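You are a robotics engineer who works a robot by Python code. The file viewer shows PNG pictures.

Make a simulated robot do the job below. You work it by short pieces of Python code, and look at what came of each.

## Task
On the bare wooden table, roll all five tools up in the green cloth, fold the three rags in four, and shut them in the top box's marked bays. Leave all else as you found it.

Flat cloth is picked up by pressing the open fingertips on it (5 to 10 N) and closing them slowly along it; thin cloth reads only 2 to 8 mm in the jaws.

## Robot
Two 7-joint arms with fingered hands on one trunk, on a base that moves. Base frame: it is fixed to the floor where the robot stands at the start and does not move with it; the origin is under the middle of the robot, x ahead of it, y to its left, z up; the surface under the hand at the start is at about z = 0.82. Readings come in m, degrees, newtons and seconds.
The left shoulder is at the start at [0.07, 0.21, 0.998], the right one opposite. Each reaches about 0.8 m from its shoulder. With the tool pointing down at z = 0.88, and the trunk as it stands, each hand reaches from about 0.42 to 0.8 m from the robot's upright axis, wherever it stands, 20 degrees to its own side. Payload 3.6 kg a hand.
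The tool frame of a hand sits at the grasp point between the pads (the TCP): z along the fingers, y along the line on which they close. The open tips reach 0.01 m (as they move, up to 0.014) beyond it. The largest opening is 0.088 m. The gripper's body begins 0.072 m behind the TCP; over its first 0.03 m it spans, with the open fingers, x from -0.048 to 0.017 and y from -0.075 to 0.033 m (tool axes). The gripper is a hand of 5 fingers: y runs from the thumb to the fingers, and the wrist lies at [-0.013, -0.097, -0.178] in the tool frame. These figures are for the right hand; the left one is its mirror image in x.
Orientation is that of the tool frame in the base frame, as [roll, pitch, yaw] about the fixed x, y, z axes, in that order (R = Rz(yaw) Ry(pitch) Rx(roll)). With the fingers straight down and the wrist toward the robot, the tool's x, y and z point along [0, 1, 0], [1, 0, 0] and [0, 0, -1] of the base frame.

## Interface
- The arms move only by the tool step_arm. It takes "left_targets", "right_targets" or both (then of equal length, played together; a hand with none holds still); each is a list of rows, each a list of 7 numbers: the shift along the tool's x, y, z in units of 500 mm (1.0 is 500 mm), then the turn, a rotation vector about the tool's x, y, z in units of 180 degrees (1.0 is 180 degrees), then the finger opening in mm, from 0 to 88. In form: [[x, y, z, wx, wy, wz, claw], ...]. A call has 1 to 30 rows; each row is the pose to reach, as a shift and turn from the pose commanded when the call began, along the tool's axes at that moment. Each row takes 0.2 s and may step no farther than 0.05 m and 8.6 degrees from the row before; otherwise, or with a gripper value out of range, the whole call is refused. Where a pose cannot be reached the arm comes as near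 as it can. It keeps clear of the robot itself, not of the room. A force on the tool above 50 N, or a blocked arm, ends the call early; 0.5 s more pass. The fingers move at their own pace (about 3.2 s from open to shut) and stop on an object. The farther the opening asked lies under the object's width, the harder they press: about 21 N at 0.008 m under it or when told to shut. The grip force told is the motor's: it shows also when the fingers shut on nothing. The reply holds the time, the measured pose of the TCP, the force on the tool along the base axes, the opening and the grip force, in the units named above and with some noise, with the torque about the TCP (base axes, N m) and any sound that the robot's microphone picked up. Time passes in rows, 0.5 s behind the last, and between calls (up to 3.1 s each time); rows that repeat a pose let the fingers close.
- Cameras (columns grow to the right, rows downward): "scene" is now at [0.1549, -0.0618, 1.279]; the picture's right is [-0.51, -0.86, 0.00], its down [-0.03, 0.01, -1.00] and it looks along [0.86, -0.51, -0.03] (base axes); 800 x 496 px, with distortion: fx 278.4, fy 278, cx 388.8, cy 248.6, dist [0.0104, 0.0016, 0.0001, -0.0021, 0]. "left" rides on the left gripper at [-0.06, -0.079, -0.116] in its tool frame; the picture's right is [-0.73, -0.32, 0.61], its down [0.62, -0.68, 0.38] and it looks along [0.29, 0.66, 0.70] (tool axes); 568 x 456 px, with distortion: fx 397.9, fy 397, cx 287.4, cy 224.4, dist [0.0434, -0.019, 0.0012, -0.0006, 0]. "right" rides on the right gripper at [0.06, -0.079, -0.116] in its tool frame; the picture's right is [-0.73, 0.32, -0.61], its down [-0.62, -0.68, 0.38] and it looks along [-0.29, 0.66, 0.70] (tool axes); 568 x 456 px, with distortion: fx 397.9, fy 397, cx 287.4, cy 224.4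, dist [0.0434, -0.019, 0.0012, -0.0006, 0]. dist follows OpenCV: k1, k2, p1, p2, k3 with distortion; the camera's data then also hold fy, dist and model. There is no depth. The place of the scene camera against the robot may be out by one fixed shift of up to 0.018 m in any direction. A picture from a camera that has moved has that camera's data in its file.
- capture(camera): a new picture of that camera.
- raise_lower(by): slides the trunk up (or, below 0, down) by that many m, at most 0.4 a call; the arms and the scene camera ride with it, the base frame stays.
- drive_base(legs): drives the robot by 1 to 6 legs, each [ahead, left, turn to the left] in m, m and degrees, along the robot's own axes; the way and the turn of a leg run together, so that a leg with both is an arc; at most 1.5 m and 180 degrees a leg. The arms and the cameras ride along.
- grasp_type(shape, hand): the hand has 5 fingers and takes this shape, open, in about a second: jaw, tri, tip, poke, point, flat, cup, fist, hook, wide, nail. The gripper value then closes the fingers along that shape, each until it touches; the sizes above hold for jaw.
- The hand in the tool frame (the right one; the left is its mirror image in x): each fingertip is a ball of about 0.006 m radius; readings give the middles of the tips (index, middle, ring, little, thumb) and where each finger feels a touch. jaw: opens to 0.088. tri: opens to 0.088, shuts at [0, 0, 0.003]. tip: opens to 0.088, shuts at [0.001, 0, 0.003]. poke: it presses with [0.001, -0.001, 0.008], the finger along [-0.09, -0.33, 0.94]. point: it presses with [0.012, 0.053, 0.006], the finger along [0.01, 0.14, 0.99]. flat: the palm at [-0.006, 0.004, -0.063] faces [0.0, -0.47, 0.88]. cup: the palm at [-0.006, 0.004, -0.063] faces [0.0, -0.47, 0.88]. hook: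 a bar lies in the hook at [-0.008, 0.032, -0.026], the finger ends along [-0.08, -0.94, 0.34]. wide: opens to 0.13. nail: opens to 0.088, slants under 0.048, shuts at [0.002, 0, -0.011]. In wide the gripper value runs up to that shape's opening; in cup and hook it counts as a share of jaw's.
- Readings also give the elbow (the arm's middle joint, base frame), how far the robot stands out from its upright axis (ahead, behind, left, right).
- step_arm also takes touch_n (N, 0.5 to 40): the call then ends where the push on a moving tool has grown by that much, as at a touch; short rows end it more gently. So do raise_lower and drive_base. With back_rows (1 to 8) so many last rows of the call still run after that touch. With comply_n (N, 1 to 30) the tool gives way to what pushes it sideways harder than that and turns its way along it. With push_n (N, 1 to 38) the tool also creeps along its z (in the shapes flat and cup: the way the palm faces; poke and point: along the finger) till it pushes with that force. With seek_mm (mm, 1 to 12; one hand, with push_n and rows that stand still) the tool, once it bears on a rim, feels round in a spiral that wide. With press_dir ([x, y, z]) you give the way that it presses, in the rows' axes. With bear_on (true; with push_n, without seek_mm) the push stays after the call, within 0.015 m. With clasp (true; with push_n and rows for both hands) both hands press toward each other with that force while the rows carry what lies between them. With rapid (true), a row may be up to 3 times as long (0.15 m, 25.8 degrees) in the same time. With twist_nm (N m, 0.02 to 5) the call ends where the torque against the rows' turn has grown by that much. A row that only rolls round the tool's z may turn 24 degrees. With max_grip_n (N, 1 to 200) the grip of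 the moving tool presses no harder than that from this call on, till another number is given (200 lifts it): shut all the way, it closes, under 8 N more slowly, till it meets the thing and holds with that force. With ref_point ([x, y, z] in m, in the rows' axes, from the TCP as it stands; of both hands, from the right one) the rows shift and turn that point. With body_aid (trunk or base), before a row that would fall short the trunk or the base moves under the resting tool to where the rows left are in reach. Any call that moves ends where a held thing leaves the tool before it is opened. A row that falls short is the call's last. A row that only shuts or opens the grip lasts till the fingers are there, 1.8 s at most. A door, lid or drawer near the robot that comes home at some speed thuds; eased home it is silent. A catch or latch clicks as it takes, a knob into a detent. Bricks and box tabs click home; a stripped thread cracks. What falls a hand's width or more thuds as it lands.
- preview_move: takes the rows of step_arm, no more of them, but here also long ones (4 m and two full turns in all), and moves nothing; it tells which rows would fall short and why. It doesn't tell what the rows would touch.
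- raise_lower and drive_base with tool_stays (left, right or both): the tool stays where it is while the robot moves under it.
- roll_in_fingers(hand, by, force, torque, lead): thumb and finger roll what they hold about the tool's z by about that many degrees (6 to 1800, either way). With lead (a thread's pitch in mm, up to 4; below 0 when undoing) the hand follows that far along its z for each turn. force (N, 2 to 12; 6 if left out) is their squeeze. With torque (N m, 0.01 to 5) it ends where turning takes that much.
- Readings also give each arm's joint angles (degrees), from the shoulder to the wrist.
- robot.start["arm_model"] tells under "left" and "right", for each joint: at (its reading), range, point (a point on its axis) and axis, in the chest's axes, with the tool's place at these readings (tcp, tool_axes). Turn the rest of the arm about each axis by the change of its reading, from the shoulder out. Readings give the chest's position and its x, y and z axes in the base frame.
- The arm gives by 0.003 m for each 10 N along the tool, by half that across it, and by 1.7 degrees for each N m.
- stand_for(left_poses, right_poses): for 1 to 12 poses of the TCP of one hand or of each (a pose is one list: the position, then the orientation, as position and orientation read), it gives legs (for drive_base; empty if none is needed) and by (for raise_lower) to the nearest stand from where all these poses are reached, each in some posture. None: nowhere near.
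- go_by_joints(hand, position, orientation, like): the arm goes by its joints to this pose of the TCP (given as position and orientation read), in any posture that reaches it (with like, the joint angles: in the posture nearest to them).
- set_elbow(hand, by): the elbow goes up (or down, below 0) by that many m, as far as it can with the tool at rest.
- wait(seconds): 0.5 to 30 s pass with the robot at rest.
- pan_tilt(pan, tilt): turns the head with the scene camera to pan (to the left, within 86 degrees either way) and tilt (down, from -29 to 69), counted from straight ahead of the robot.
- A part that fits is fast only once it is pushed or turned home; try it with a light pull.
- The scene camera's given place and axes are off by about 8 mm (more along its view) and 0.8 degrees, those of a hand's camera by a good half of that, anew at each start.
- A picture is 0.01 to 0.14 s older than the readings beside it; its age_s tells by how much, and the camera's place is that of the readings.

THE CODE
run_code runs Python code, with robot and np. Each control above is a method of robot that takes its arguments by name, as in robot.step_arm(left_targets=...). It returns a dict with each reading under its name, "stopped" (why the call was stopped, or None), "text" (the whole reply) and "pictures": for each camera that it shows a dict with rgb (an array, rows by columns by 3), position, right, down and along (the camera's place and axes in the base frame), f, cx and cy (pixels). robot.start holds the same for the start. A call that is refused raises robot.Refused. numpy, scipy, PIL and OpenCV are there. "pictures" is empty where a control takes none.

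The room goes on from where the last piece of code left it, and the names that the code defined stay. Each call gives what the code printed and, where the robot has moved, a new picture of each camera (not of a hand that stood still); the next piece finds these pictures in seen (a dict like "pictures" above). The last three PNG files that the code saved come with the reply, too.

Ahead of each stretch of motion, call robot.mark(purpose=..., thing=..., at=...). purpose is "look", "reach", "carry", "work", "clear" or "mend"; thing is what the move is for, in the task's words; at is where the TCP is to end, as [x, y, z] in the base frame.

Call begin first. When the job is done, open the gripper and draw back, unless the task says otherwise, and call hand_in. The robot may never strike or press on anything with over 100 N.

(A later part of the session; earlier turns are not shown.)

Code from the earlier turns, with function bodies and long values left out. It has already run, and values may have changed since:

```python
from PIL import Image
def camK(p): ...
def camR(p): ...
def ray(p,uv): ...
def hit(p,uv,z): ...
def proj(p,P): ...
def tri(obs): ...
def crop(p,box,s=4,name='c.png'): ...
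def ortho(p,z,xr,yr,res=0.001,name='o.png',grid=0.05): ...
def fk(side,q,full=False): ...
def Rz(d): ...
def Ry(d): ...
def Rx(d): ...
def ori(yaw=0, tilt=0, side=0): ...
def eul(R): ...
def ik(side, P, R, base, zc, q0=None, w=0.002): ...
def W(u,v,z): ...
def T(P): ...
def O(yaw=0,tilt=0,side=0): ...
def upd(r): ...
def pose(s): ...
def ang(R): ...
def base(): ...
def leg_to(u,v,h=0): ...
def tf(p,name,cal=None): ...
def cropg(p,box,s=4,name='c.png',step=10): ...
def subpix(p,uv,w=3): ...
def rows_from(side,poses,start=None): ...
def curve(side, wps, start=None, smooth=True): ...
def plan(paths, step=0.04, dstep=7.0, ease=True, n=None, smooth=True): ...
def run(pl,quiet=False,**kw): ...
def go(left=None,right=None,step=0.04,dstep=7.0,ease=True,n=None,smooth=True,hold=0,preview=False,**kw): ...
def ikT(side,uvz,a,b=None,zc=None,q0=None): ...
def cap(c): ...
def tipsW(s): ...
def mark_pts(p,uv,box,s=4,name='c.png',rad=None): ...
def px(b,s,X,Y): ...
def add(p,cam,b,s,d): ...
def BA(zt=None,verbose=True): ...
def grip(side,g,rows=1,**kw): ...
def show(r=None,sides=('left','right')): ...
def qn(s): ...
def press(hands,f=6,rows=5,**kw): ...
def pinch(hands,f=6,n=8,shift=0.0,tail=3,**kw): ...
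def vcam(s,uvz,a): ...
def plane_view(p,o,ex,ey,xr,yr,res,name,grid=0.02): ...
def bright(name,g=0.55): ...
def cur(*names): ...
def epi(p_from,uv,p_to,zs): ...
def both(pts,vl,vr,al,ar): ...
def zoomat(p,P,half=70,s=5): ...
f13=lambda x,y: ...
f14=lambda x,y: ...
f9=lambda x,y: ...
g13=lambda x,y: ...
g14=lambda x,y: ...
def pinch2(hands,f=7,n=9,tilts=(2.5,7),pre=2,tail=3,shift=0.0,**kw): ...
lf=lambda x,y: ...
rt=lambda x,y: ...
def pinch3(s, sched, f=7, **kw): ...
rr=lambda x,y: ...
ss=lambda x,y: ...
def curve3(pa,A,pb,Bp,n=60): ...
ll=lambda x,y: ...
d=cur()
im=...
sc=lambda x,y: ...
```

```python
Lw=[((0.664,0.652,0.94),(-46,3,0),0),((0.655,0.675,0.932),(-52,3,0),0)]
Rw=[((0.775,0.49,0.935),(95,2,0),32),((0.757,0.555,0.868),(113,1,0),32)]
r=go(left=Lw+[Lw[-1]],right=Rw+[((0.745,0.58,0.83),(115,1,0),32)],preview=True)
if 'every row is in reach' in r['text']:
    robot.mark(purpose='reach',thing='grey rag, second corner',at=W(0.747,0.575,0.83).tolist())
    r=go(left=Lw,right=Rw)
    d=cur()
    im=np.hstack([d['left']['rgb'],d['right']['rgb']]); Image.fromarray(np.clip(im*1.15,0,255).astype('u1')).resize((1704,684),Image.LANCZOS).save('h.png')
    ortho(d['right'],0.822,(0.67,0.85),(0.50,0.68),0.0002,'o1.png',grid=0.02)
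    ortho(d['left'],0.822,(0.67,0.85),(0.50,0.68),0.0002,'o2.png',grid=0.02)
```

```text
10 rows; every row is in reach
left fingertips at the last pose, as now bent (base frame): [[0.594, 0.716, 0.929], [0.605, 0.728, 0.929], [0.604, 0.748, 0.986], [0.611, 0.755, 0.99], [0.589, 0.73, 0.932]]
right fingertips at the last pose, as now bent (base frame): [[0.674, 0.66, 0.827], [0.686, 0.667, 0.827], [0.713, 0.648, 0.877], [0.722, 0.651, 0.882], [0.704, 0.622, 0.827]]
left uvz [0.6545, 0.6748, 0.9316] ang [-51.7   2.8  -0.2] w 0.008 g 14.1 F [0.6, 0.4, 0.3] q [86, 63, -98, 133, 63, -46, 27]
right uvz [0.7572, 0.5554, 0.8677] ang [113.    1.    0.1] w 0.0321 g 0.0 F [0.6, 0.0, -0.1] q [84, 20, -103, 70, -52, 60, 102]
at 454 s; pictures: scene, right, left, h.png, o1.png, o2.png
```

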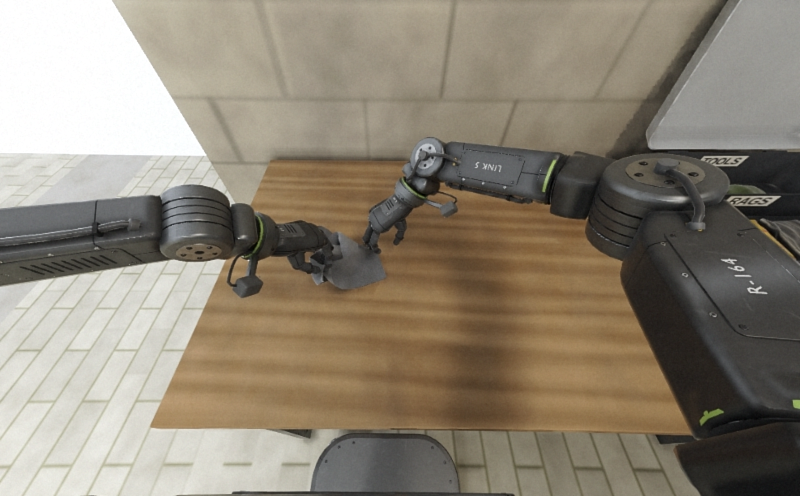

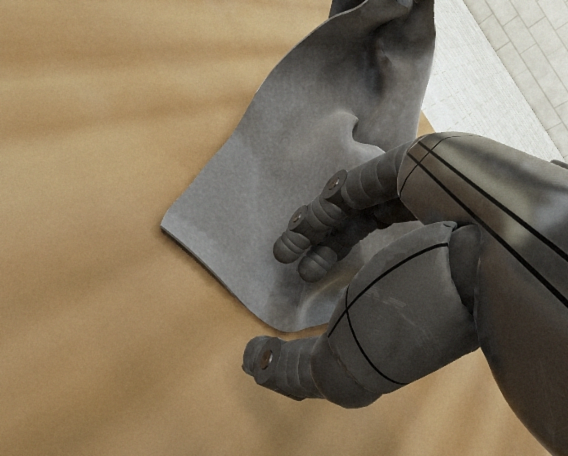

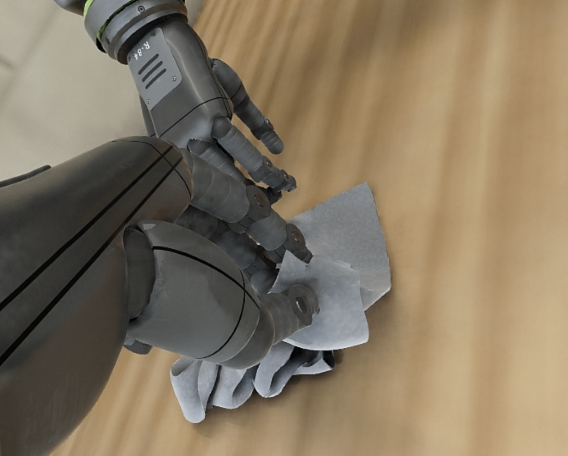

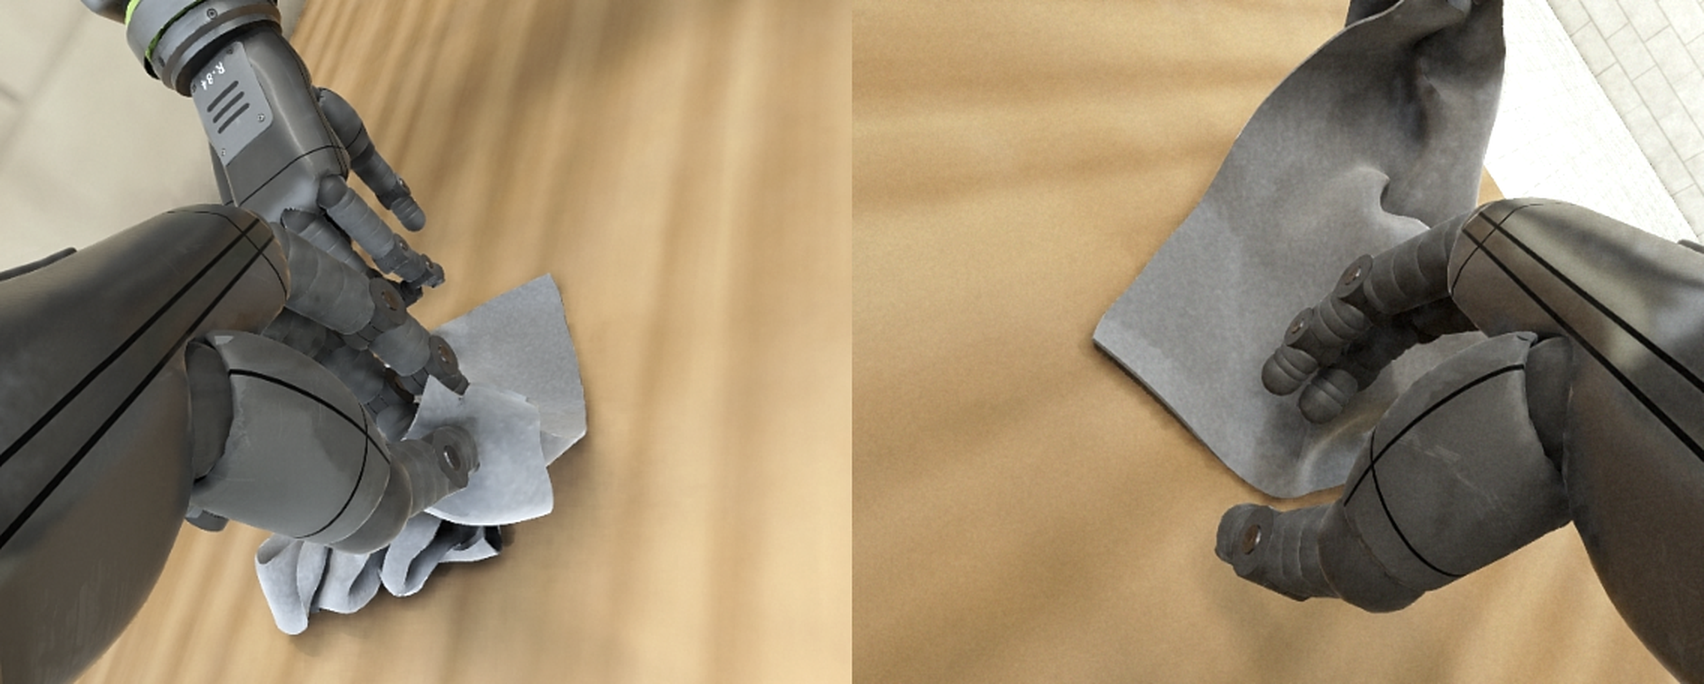

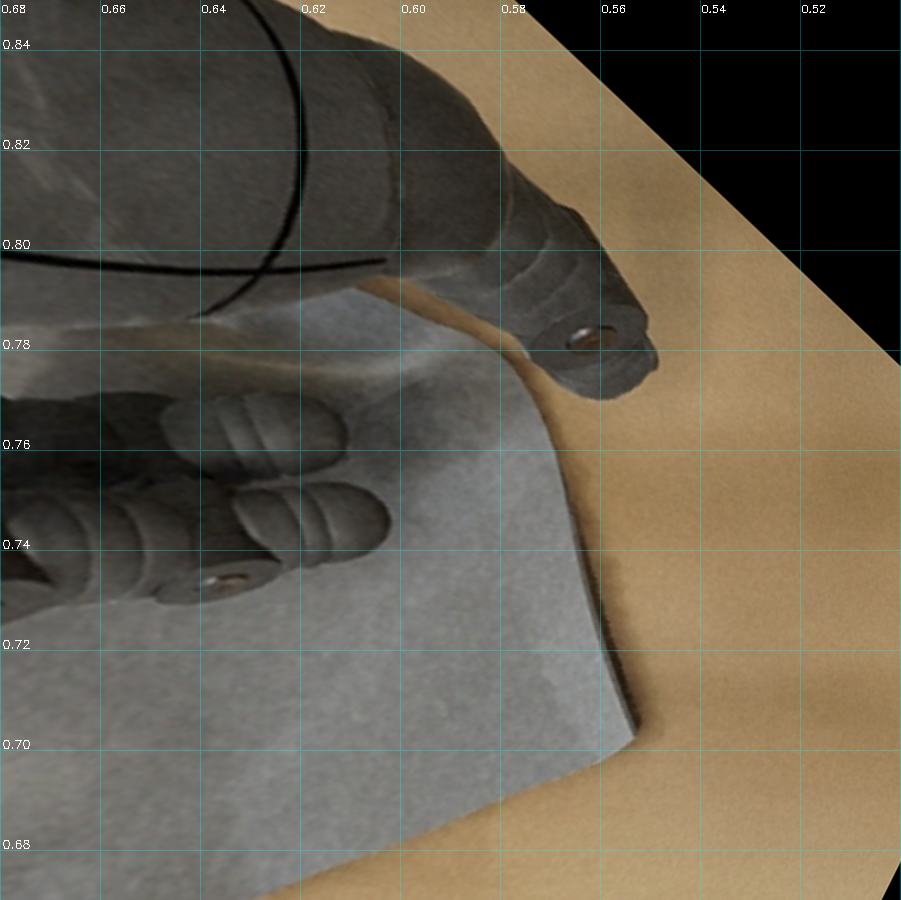

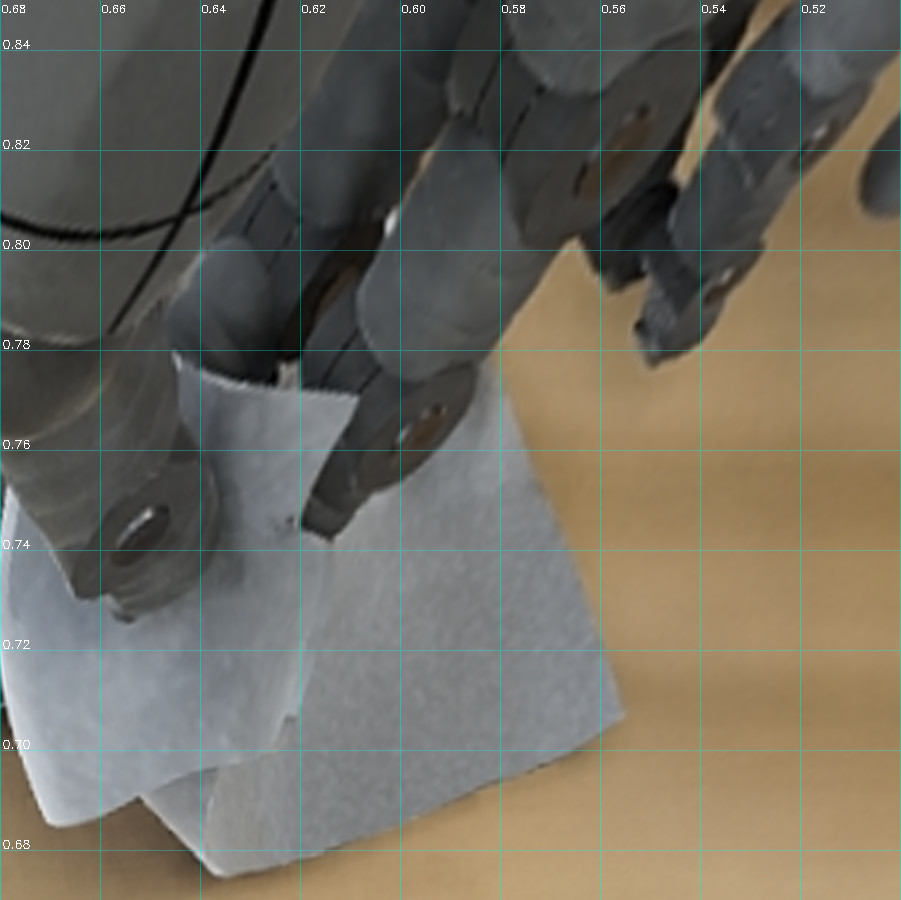

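```python
Rw=[((0.722,0.573,0.852),(111,1.5,0),34),((0.7095,0.586,0.840),(110,1.5,0),34),((0.709,0.587,0.832),(110,1.5,0),34)]
r=go(right=Rw,step=0.022,preview=True)
if 'every row is in reach' in r['text']:
    robot.mark(purpose='reach',thing='grey rag, second corner',at=W(0.709,0.587,0.83).tolist())
    r=go(right=Rw,step=0.022)
    r=press(['right'],6,3)
    print(np.round([T(x) for x in tipsW('right')],4)[[0,1,4]])
    d=cur()
    im=np.hstack([d['left']['rgb'],d['right']['rgb']]); Image.fromarray(np.clip(im*1.15,0,255).astype('u1')).resize((1704,684),Image.LANCZOS).save('h.png')
```

```text
5 rows; every row is in reach
right fingertips at the last pose, as now bent (base frame): [[0.64, 0.663, 0.829], [0.652, 0.669, 0.829], [0.677, 0.649, 0.879], [0.686, 0.652, 0.884], [0.665, 0.626, 0.829]]
right uvz [0.7088, 0.5873, 0.8322] ang [110.    1.3  -0.1] w 0.0332 g 0.1 F [0.5, 0.3, 0.3] q [82, 20, -107, 81, -57, 48, 112]
right uvz [0.7087, 0.5877, 0.8298] ang [110.    1.2  -0.2] w 0.0338 g 0.0 F [0.6, -0.5, 7.1] q [82, 20, -107, 81, -57, 47, 112]
   {'right_mean force': [0.56, 0.04, 2.4]}
[[0.695 0.606 0.827]
 [0.707 0.61  0.828]
 [0.717 0.566 0.828]]
at 456 s; pictures: scene, right, h.png
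```

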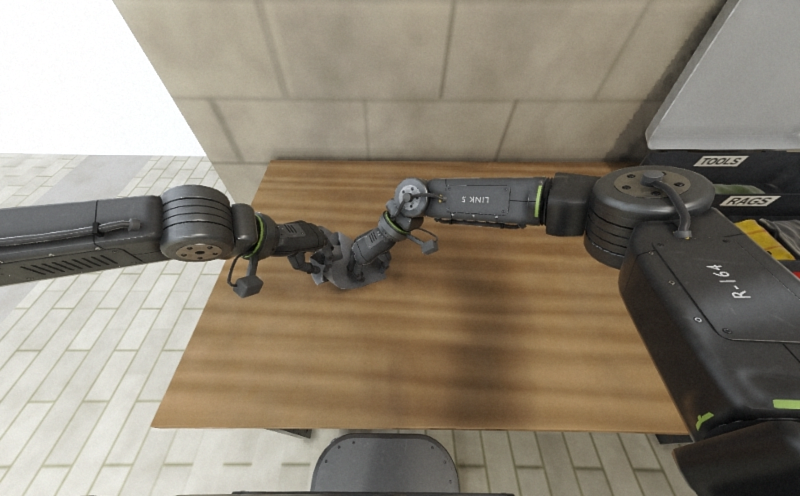

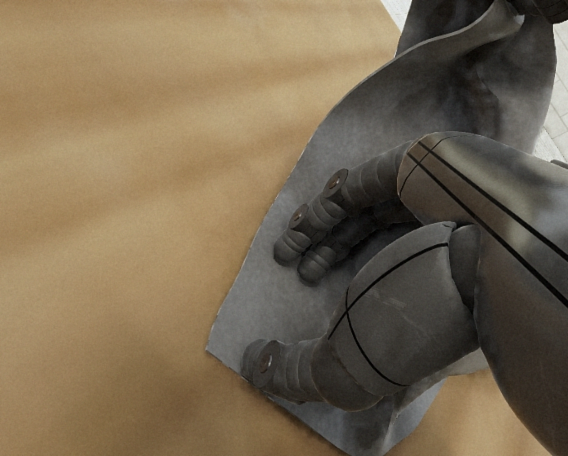

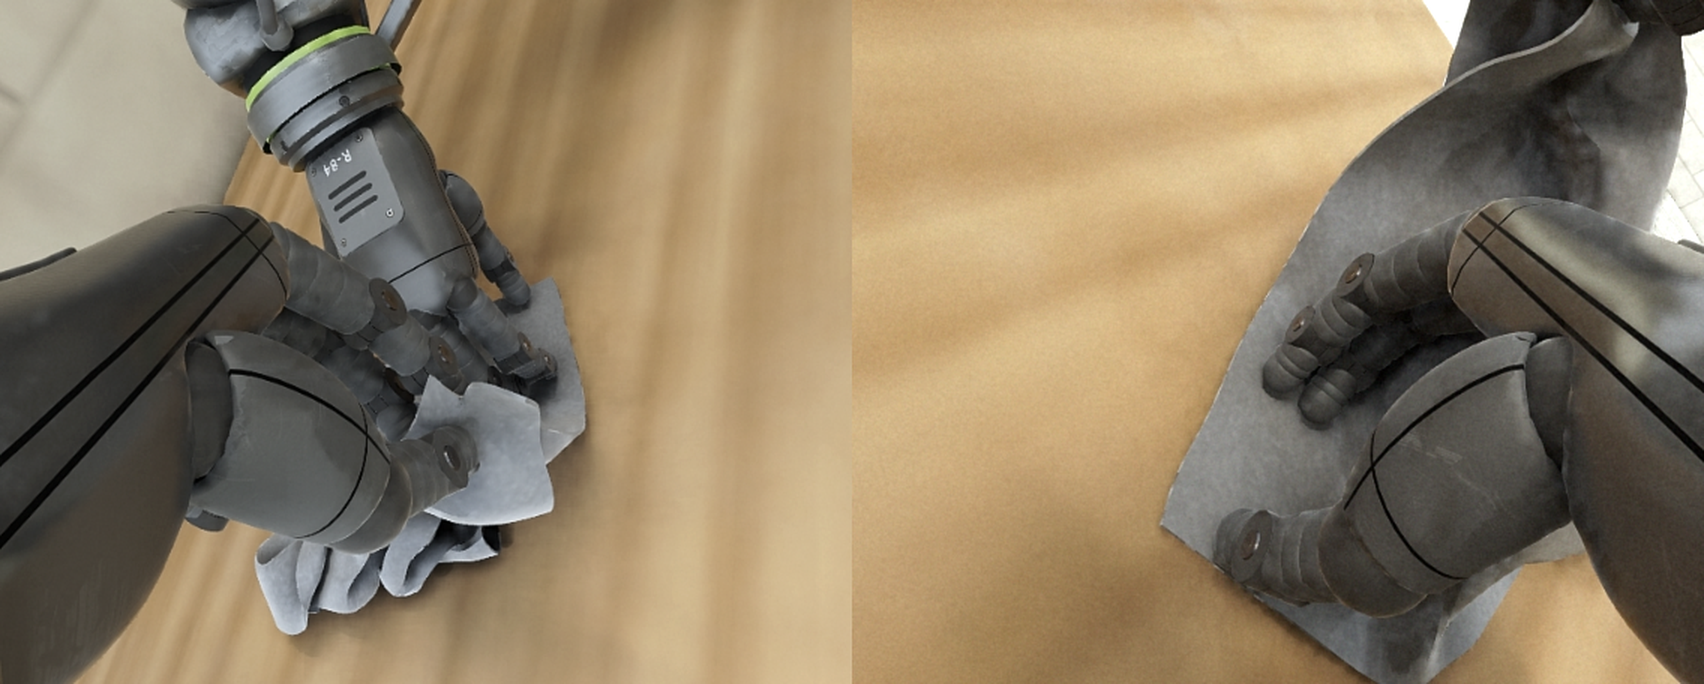

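```python
robot.mark(purpose='work',thing='grey rag: pinch the second corner',at=W(0.709,0.587,0.829).tolist())
r=pinch2(['right'],7,n=9,tilts=(2.2,5),pre=0,shift=0.002,max_grip_n=14)
print(np.round([T(x) for x in tipsW('right')],4)[[0,1,4]])
d=cur()
im=np.hstack([d['left']['rgb'],d['right']['rgb']]); Image.fromarray(np.clip(im*1.15,0,255).astype('u1')).resize((1704,684),Image.LANCZOS).save('h.png')
```

```text
right uvz [0.7082, 0.5893, 0.8289] ang [109.9   5.2  -0.1] w 0.0075 g 13.7 F [1.1, 0.7, 7.5] q [79, 21, -104, 80, -54, 48, 108]
   {'right_mean force': [1.01, 0.28, 8.03]}
[[0.699 0.595 0.826]
 [0.712 0.597 0.827]
 [0.707 0.587 0.83 ]]
at 459 s; pictures: scene, right, h.png
```

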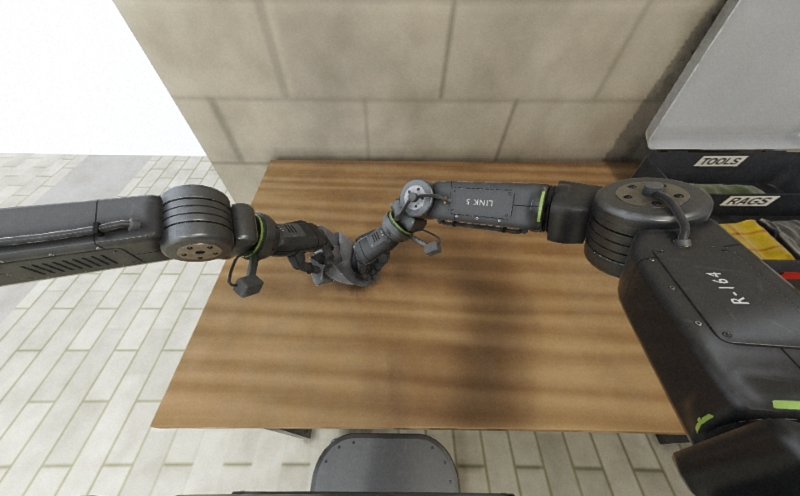

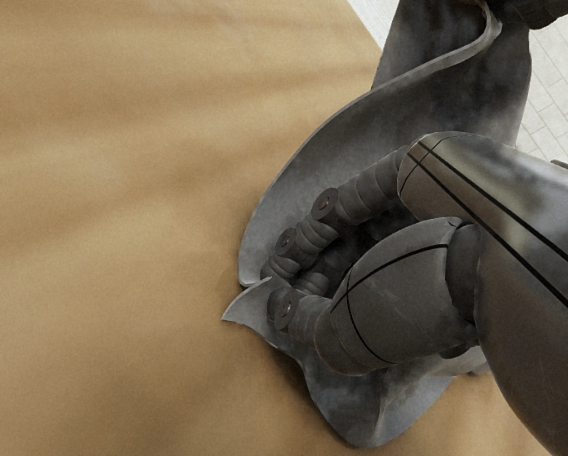

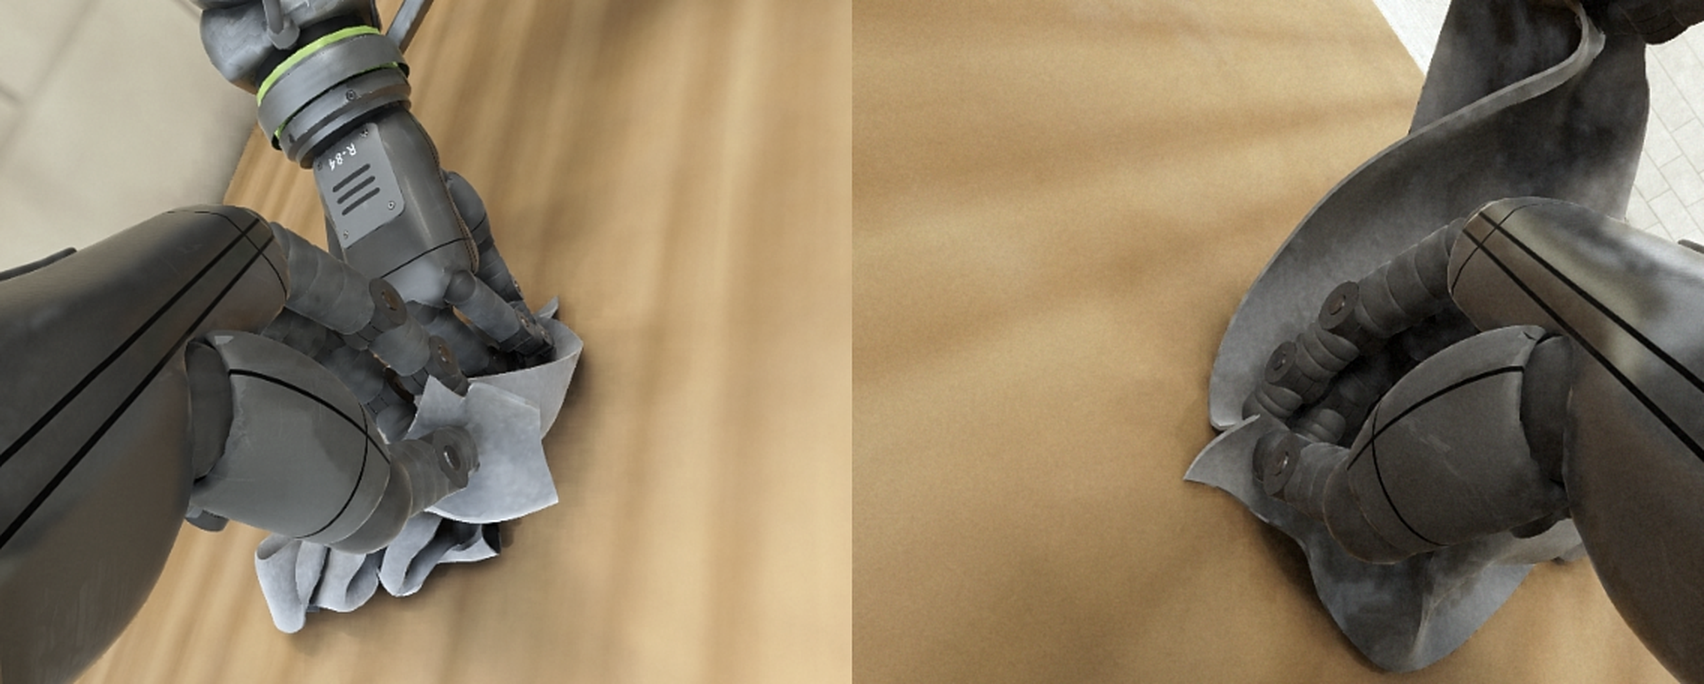

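```python
Rw=[((0.715,0.565,0.87),(105,5,0),0),((0.73,0.535,0.96),(92,5,0),0),((0.79,0.50,1.06),(82,5,-4),0),((0.84,0.485,1.155),(76,6,-10),0)]
Lw=[((0.665,0.68,0.945),(-58,3,0),0),((0.715,0.68,0.99),(-68,4,0),0),((0.79,0.65,1.07),(-74,5,4),0),((0.84,0.635,1.155),(-76,6,10),0)]
r=go(left=Lw,right=Rw,step=0.028,preview=True)
if 'every row is in reach' in r['text']:
    robot.mark(purpose='work',thing='grey rag: hang it open by two corners',at=W(0.84,0.485,1.155).tolist())
    r=go(left=Lw,right=Rw,step=0.028)
    d=cur()
    im=np.hstack([d['left']['rgb'],d['right']['rgb']]); Image.fromarray(np.clip(im*1.15,0,255).astype('u1')).resize((1704,684),Image.LANCZOS).save('h.png')
    crop(d['scene'],(260,50,520,270),4,'c.png')
    plane_view(d['scene'],(0.85,0,0),(0,-1,0),(0,0,1),(-0.75,-0.37),(0.78,1.18),0.0004,'p.png')
```

```text
15 rows; every row is in reach
left fingertips at the last pose, as now bent (base frame): [[0.777, 0.693, 1.152], [0.792, 0.699, 1.155], [0.789, 0.718, 1.212], [0.797, 0.721, 1.218], [0.778, 0.707, 1.155]]
right fingertips at the last pose, as now bent (base frame): [[0.788, 0.564, 1.148], [0.803, 0.561, 1.152], [0.804, 0.545, 1.209], [0.813, 0.542, 1.215], [0.793, 0.553, 1.153]]
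left uvz [0.8398, 0.6337, 1.1553] ang [-76.4   5.7  10.1] w 0.008 g 14.3 F [0.0, 0.2, 0.3] q [105, 34, -84, 76, 115, -66, -38]
right uvz [0.8397, 0.4844, 1.1522] ang [76.2  6.  -9.8] w 0.0048 g 13.6 F [-0.3, 0.3, -1.6] q [114, 33, -100, 76, -53, 58, 138]
at 465 s; pictures: scene, right, left, h.png, c.png, p.png
```

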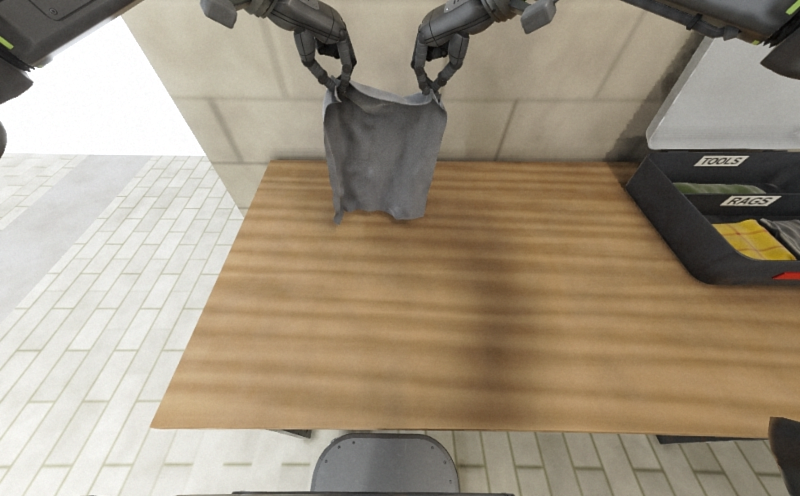

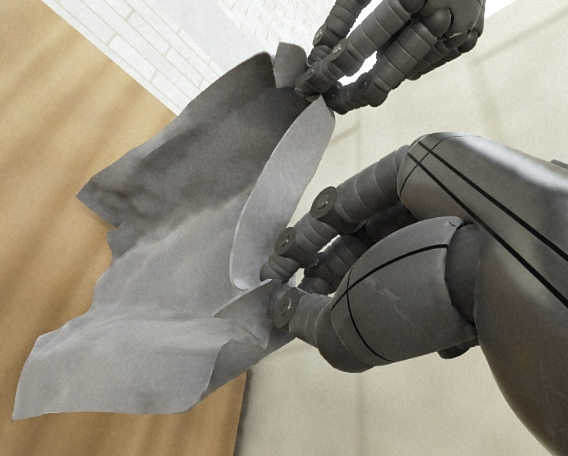

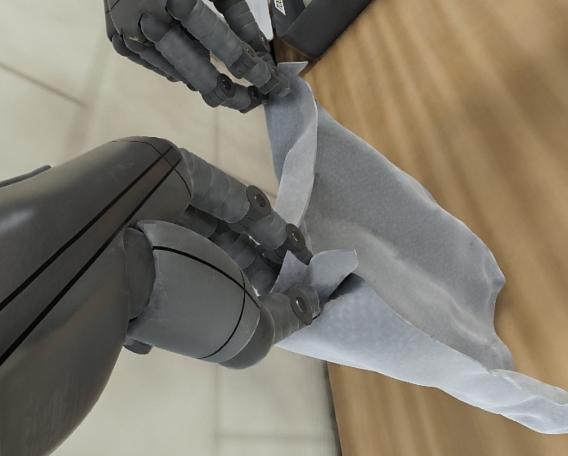

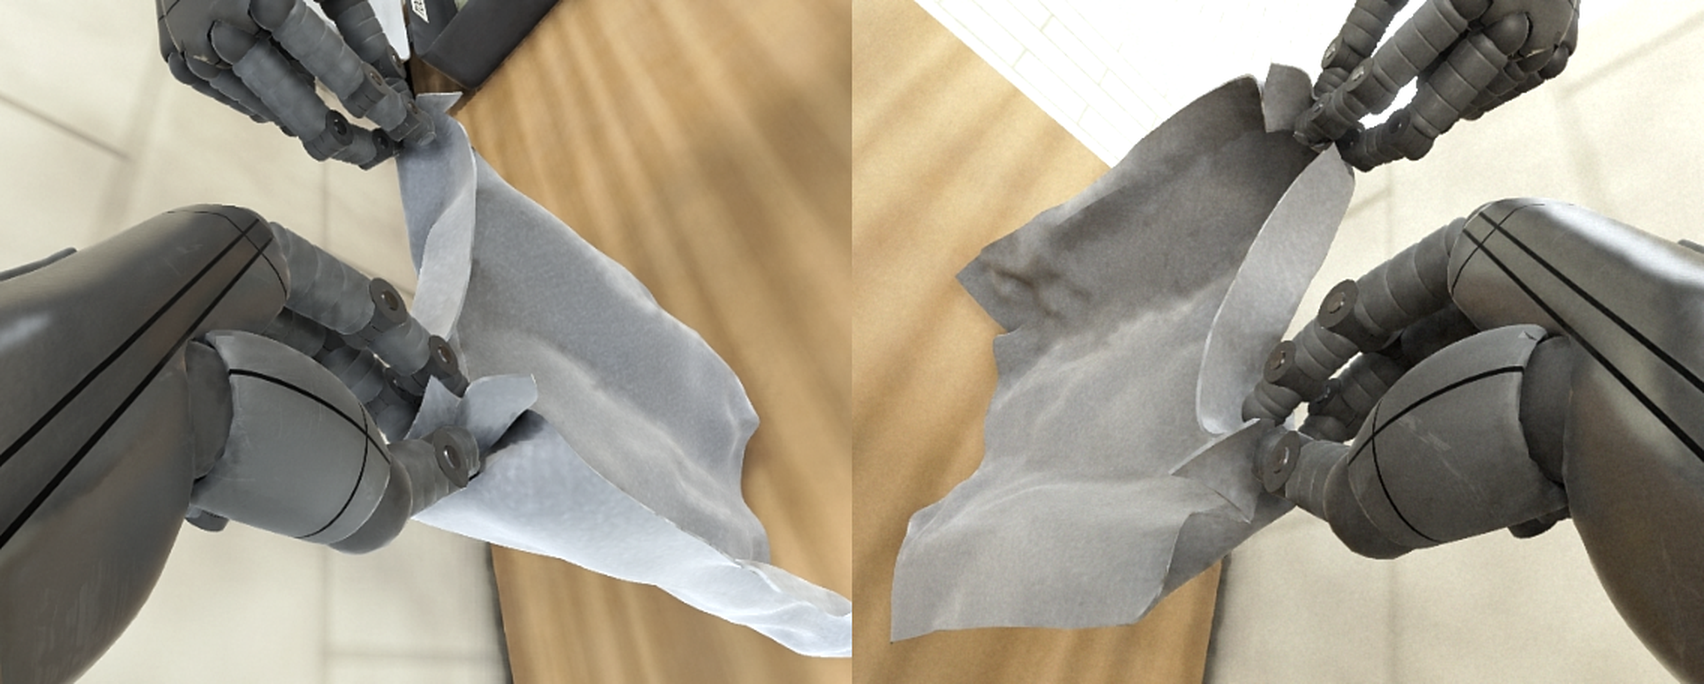

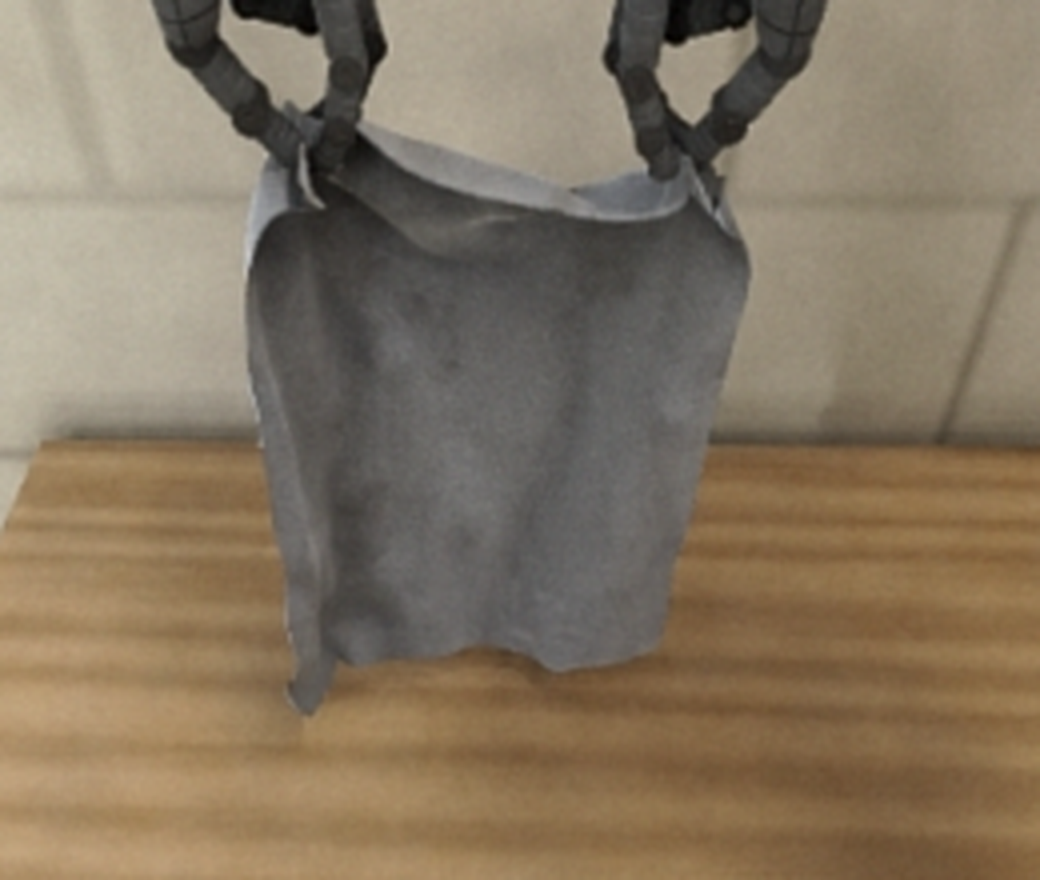

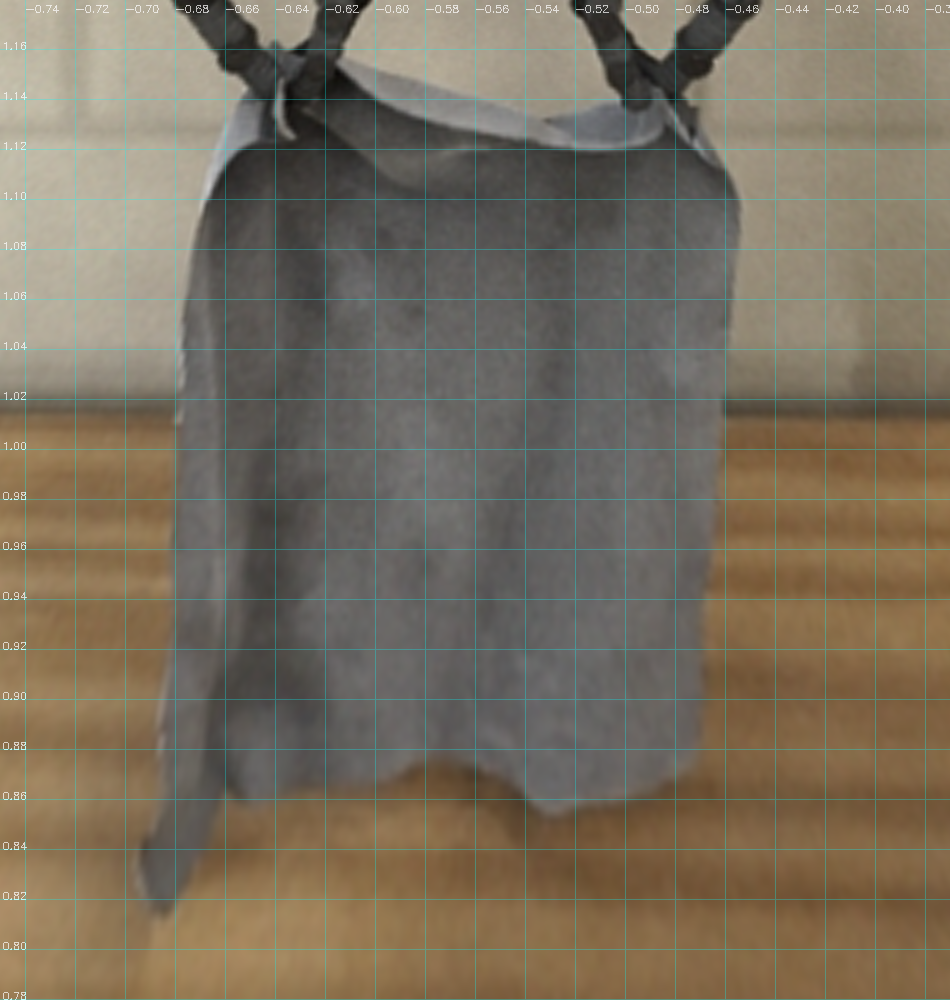

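```python
sc=lambda x,y:(260+x/4-.5,50+y/4-.5)
print('BR',tri([(d['scene'],sc(662,650)),(d['right'],rt(890,642))]))
print('BL',tri([(d['scene'],sc(305,715)),(d['right'],rt(957,277))]))
uz=[(0.75,1.16),(0.665,1.15),(0.655,1.115),(0.69,1.085),(0.75,1.04),(0.81,0.995),(0.85,0.965)]
yl=[-82,-88,-92,-92,-92,-92,-92]; yr=[78,80,80,80,82,82,82]; sd=[8,4,2,2,2,2,2]
vc=[0.55,0.54,0.535,0.53,0.53,0.53,0.53]; hw=[0.078,0.081,0.082,0.082,0.082,0.082,0.082]
Lw=[((u,c+h,z),(y,6,s),0) for (u,z),y,s,c,h in zip(uz,yl,sd,vc,hw)]
Rw=[((u,c-h,z),(y,6,-s),0) for (u,z),y,s,c,h in zip(uz,yr,sd,vc,hw)]
r=go(left=Lw,right=Rw,step=0.026,preview=True)
```

```text
BR (array([0.87 , 0.464, 0.852]), [[0.7, 0.3], [2.3, -2.2]])
BL (array([0.803, 0.672, 0.866]), [[0.7, 0.6], [2.0, -1.0]])
19 rows; every row is in reach
left fingertips at the last pose, as now bent (base frame): [[0.786, 0.673, 0.963], [0.802, 0.675, 0.963], [0.812, 0.694, 1.02], [0.822, 0.695, 1.024], [0.791, 0.686, 0.965]]
right fingertips at the last pose, as now bent (base frame): [[0.801, 0.528, 0.962], [0.817, 0.526, 0.964], [0.827, 0.51, 1.02], [0.837, 0.508, 1.024], [0.808, 0.519, 0.965]]
at 467 s; pictures: scene
```

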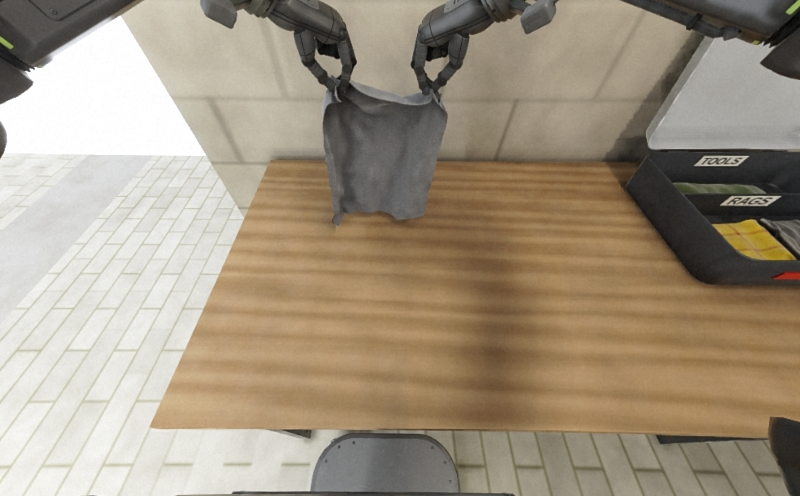

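```python
uz=[(0.73,1.16),(0.635,1.152),(0.625,1.122),(0.665,1.09),(0.725,1.045),(0.785,0.998),(0.828,0.965)]
Lw=[((u,c+h,z),(y,6,s),0) for (u,z),y,s,c,h in zip(uz,yl,sd,vc,hw)]
Rw=[((u,c-h,z),(y,6,-s),0) for (u,z),y,s,c,h in zip(uz,yr,sd,vc,hw)]
r=go(left=Lw,right=Rw,step=0.024,preview=True)
if 'every row is in reach' in r['text']:
    robot.mark(purpose='work',thing='grey rag: lay its lower half flat',at=W(0.828,0.448,0.965).tolist())
    r=go(left=Lw,right=Rw,step=0.024)
    d=cur()
    im=np.hstack([d['left']['rgb'],d['right']['rgb']]); Image.fromarray(np.clip(im*1.15,0,255).astype('u1')).resize((1704,684),Image.LANCZOS).save('h.png')
    ortho(d['scene'],0.823,(0.60,0.98),(0.34,0.74),0.0004,'o1.png',grid=0.02)
```

```text
22 rows; every row is in reach
left fingertips at the last pose, as now bent (base frame): [[0.764, 0.671, 0.963], [0.78, 0.673, 0.963], [0.79, 0.693, 1.02], [0.8, 0.693, 1.024], [0.769, 0.684, 0.965]]
right fingertips at the last pose, as now bent (base frame): [[0.779, 0.527, 0.962], [0.795, 0.524, 0.964], [0.805, 0.508, 1.02], [0.815, 0.506, 1.024], [0.786, 0.517, 0.965]]
left uvz [0.8275, 0.6117, 0.9647] ang [-91.8   6.2   2. ] w 0.008 g 14.7 F [0.5, -0.2, 0.0] q [84, 29, -86, 69, 120, -64, -62]
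right uvz [0.8288, 0.4474, 0.9647] ang [82.   6.1 -2.2] w 0.0048 g 13.4 F [-0.2, 0.9, -1.0] q [94, 38, -103, 76, -48, 52, 119]
at 472 s; pictures: scene, right, left, h.png, o1.png
```

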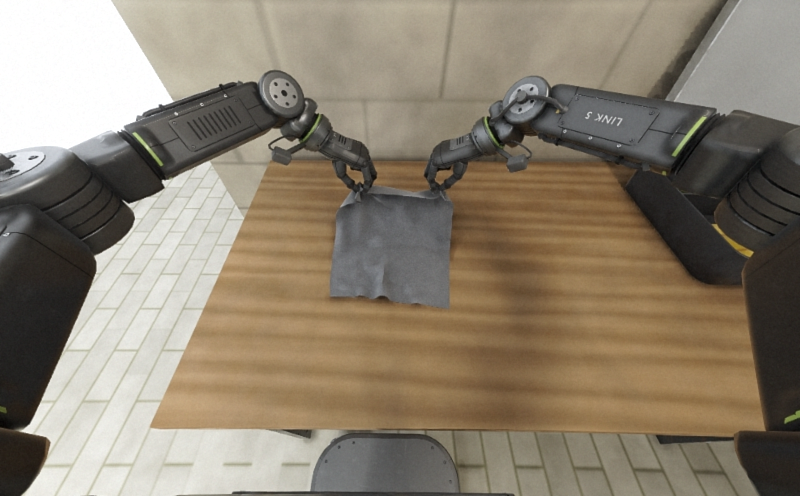

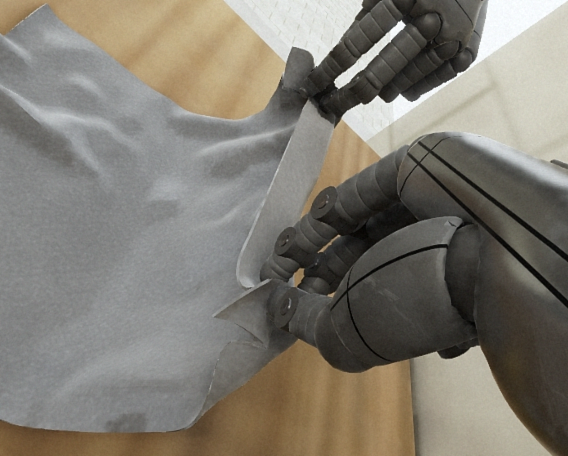

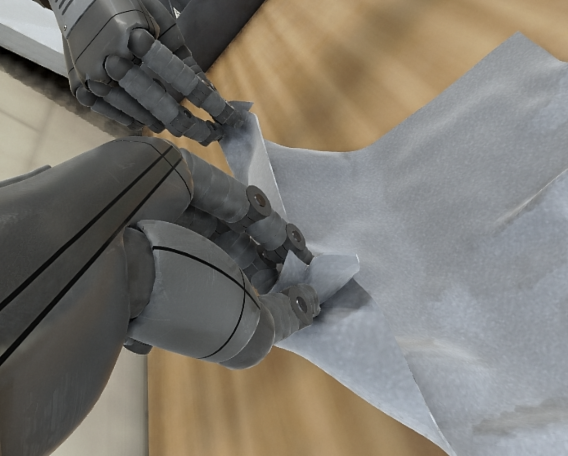

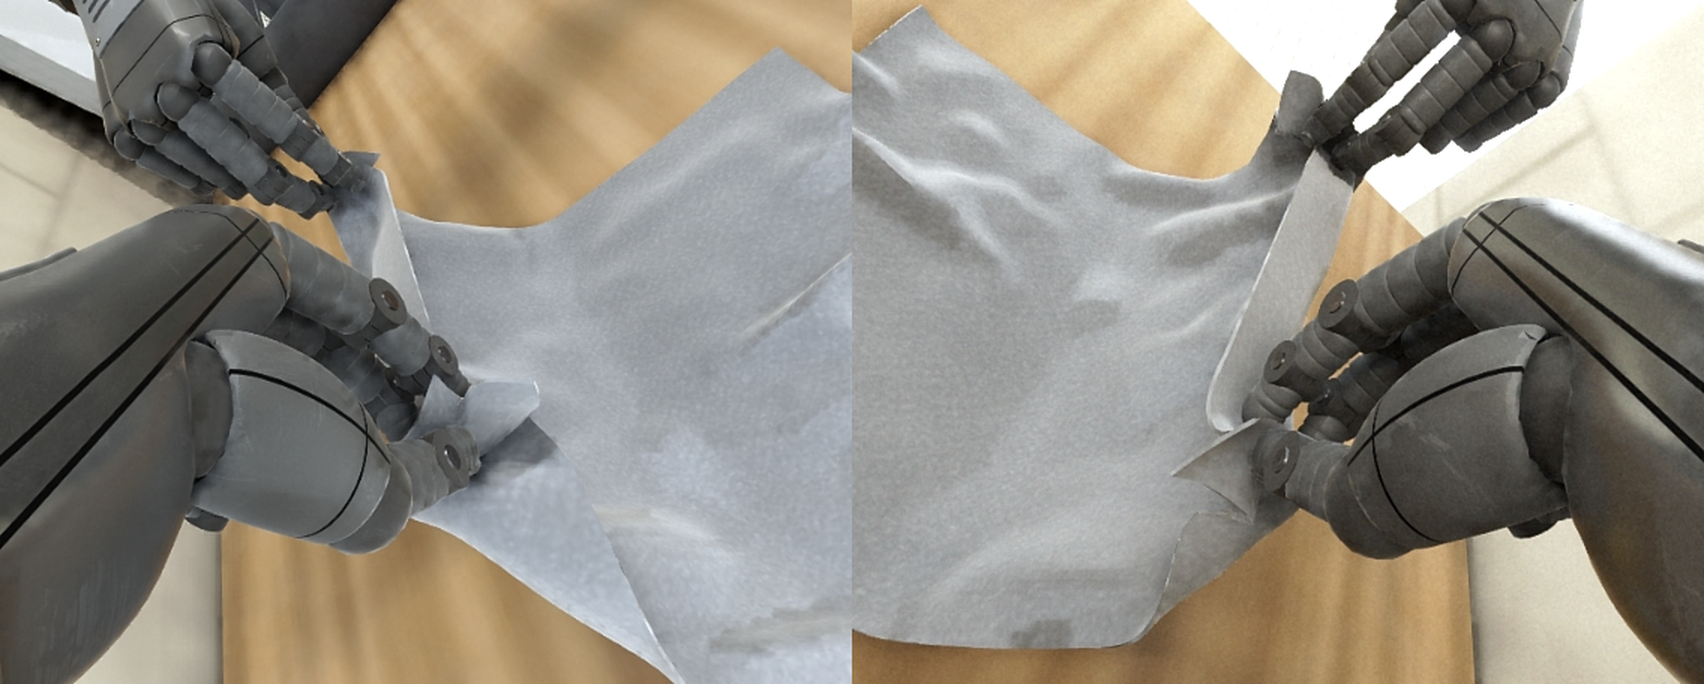

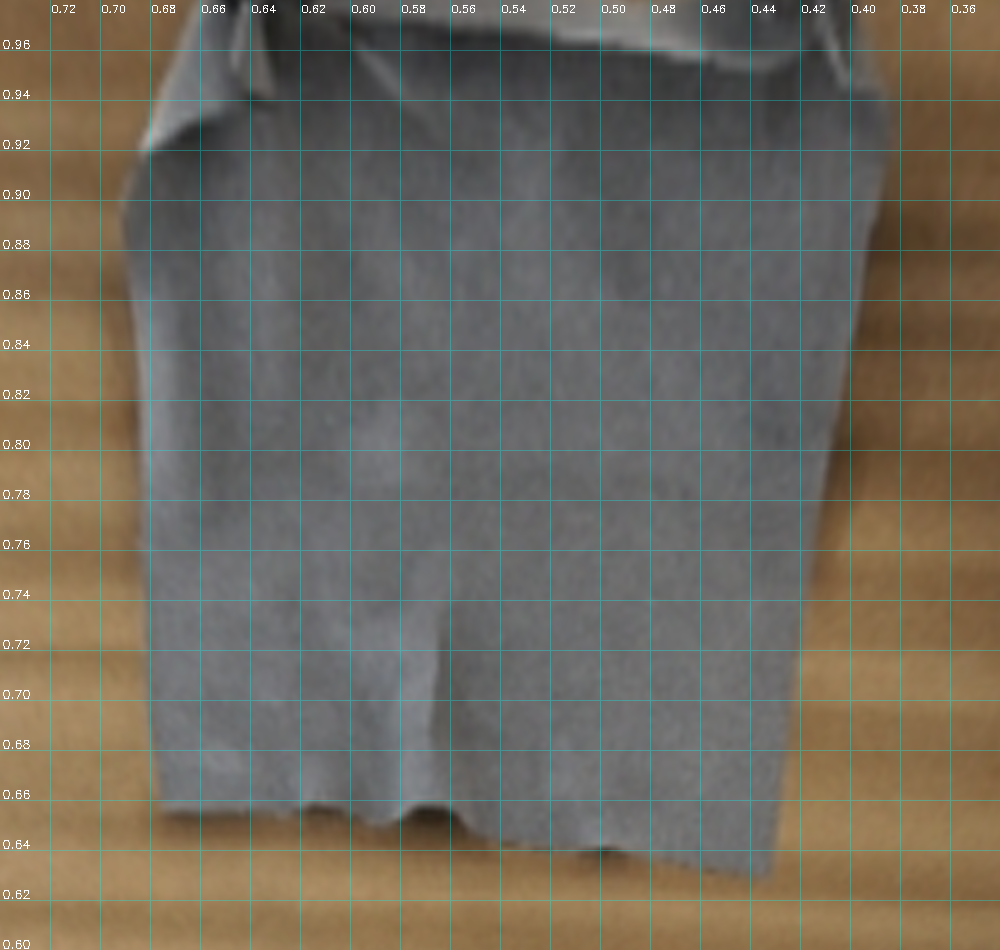

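```python
Lw=[((0.78,0.616,0.955),(-94,5,1),0),((0.727,0.621,0.923),(-96,4,0),0),((0.688,0.625,0.88),(-97,4,0),0),((0.668,0.627,0.846),(-98,4,0),0)]
Rw=[((0.773,0.454,0.955),(82,5,-1),0),((0.715,0.461,0.922),(82,4,0),0),((0.673,0.467,0.878),(82,4,0),0),((0.651,0.470,0.843),(82,4,0),0)]
r=go(left=Lw,right=Rw,step=0.02,preview=True)
if 'every row is in reach' in r['text']:
    robot.mark(purpose='work',thing='grey rag: first fold',at=W(0.651,0.470,0.843).tolist())
    r=go(left=Lw,right=Rw,step=0.02)
    d=cur()
    im=np.hstack([d['left']['rgb'],d['right']['rgb']]); Image.fromarray(np.clip(im*1.15,0,255).astype('u1')).resize((1704,684),Image.LANCZOS).save('h.png')
    ortho(d['scene'],0.826,(0.58,0.88),(0.36,0.74),0.0004,'o1.png',grid=0.02)
```

```text
13 rows; every row is in reach
left fingertips at the last pose, as now bent (base frame): [[0.603, 0.673, 0.844], [0.619, 0.673, 0.844], [0.633, 0.69, 0.901], [0.643, 0.689, 0.905], [0.61, 0.686, 0.846]]
right fingertips at the last pose, as now bent (base frame): [[0.6, 0.534, 0.841], [0.616, 0.531, 0.841], [0.628, 0.517, 0.898], [0.638, 0.515, 0.902], [0.607, 0.524, 0.843]]
left uvz [0.6687, 0.6271, 0.8465] ang [-98.1   4.1  -0.1] w 0.008 g 13.9 F [0.5, -0.1, -0.1] q [74, 46, -96, 104, 107, -46, -54]
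right uvz [0.6514, 0.4707, 0.8438] ang [81.9  4.2 -0.1] w 0.0049 g 14.0 F [0.7, 0.5, -0.4] q [95, 48, -126, 116, -80, 20, 150]
at 475 s; pictures: scene, right, left, h.png, o1.png
```

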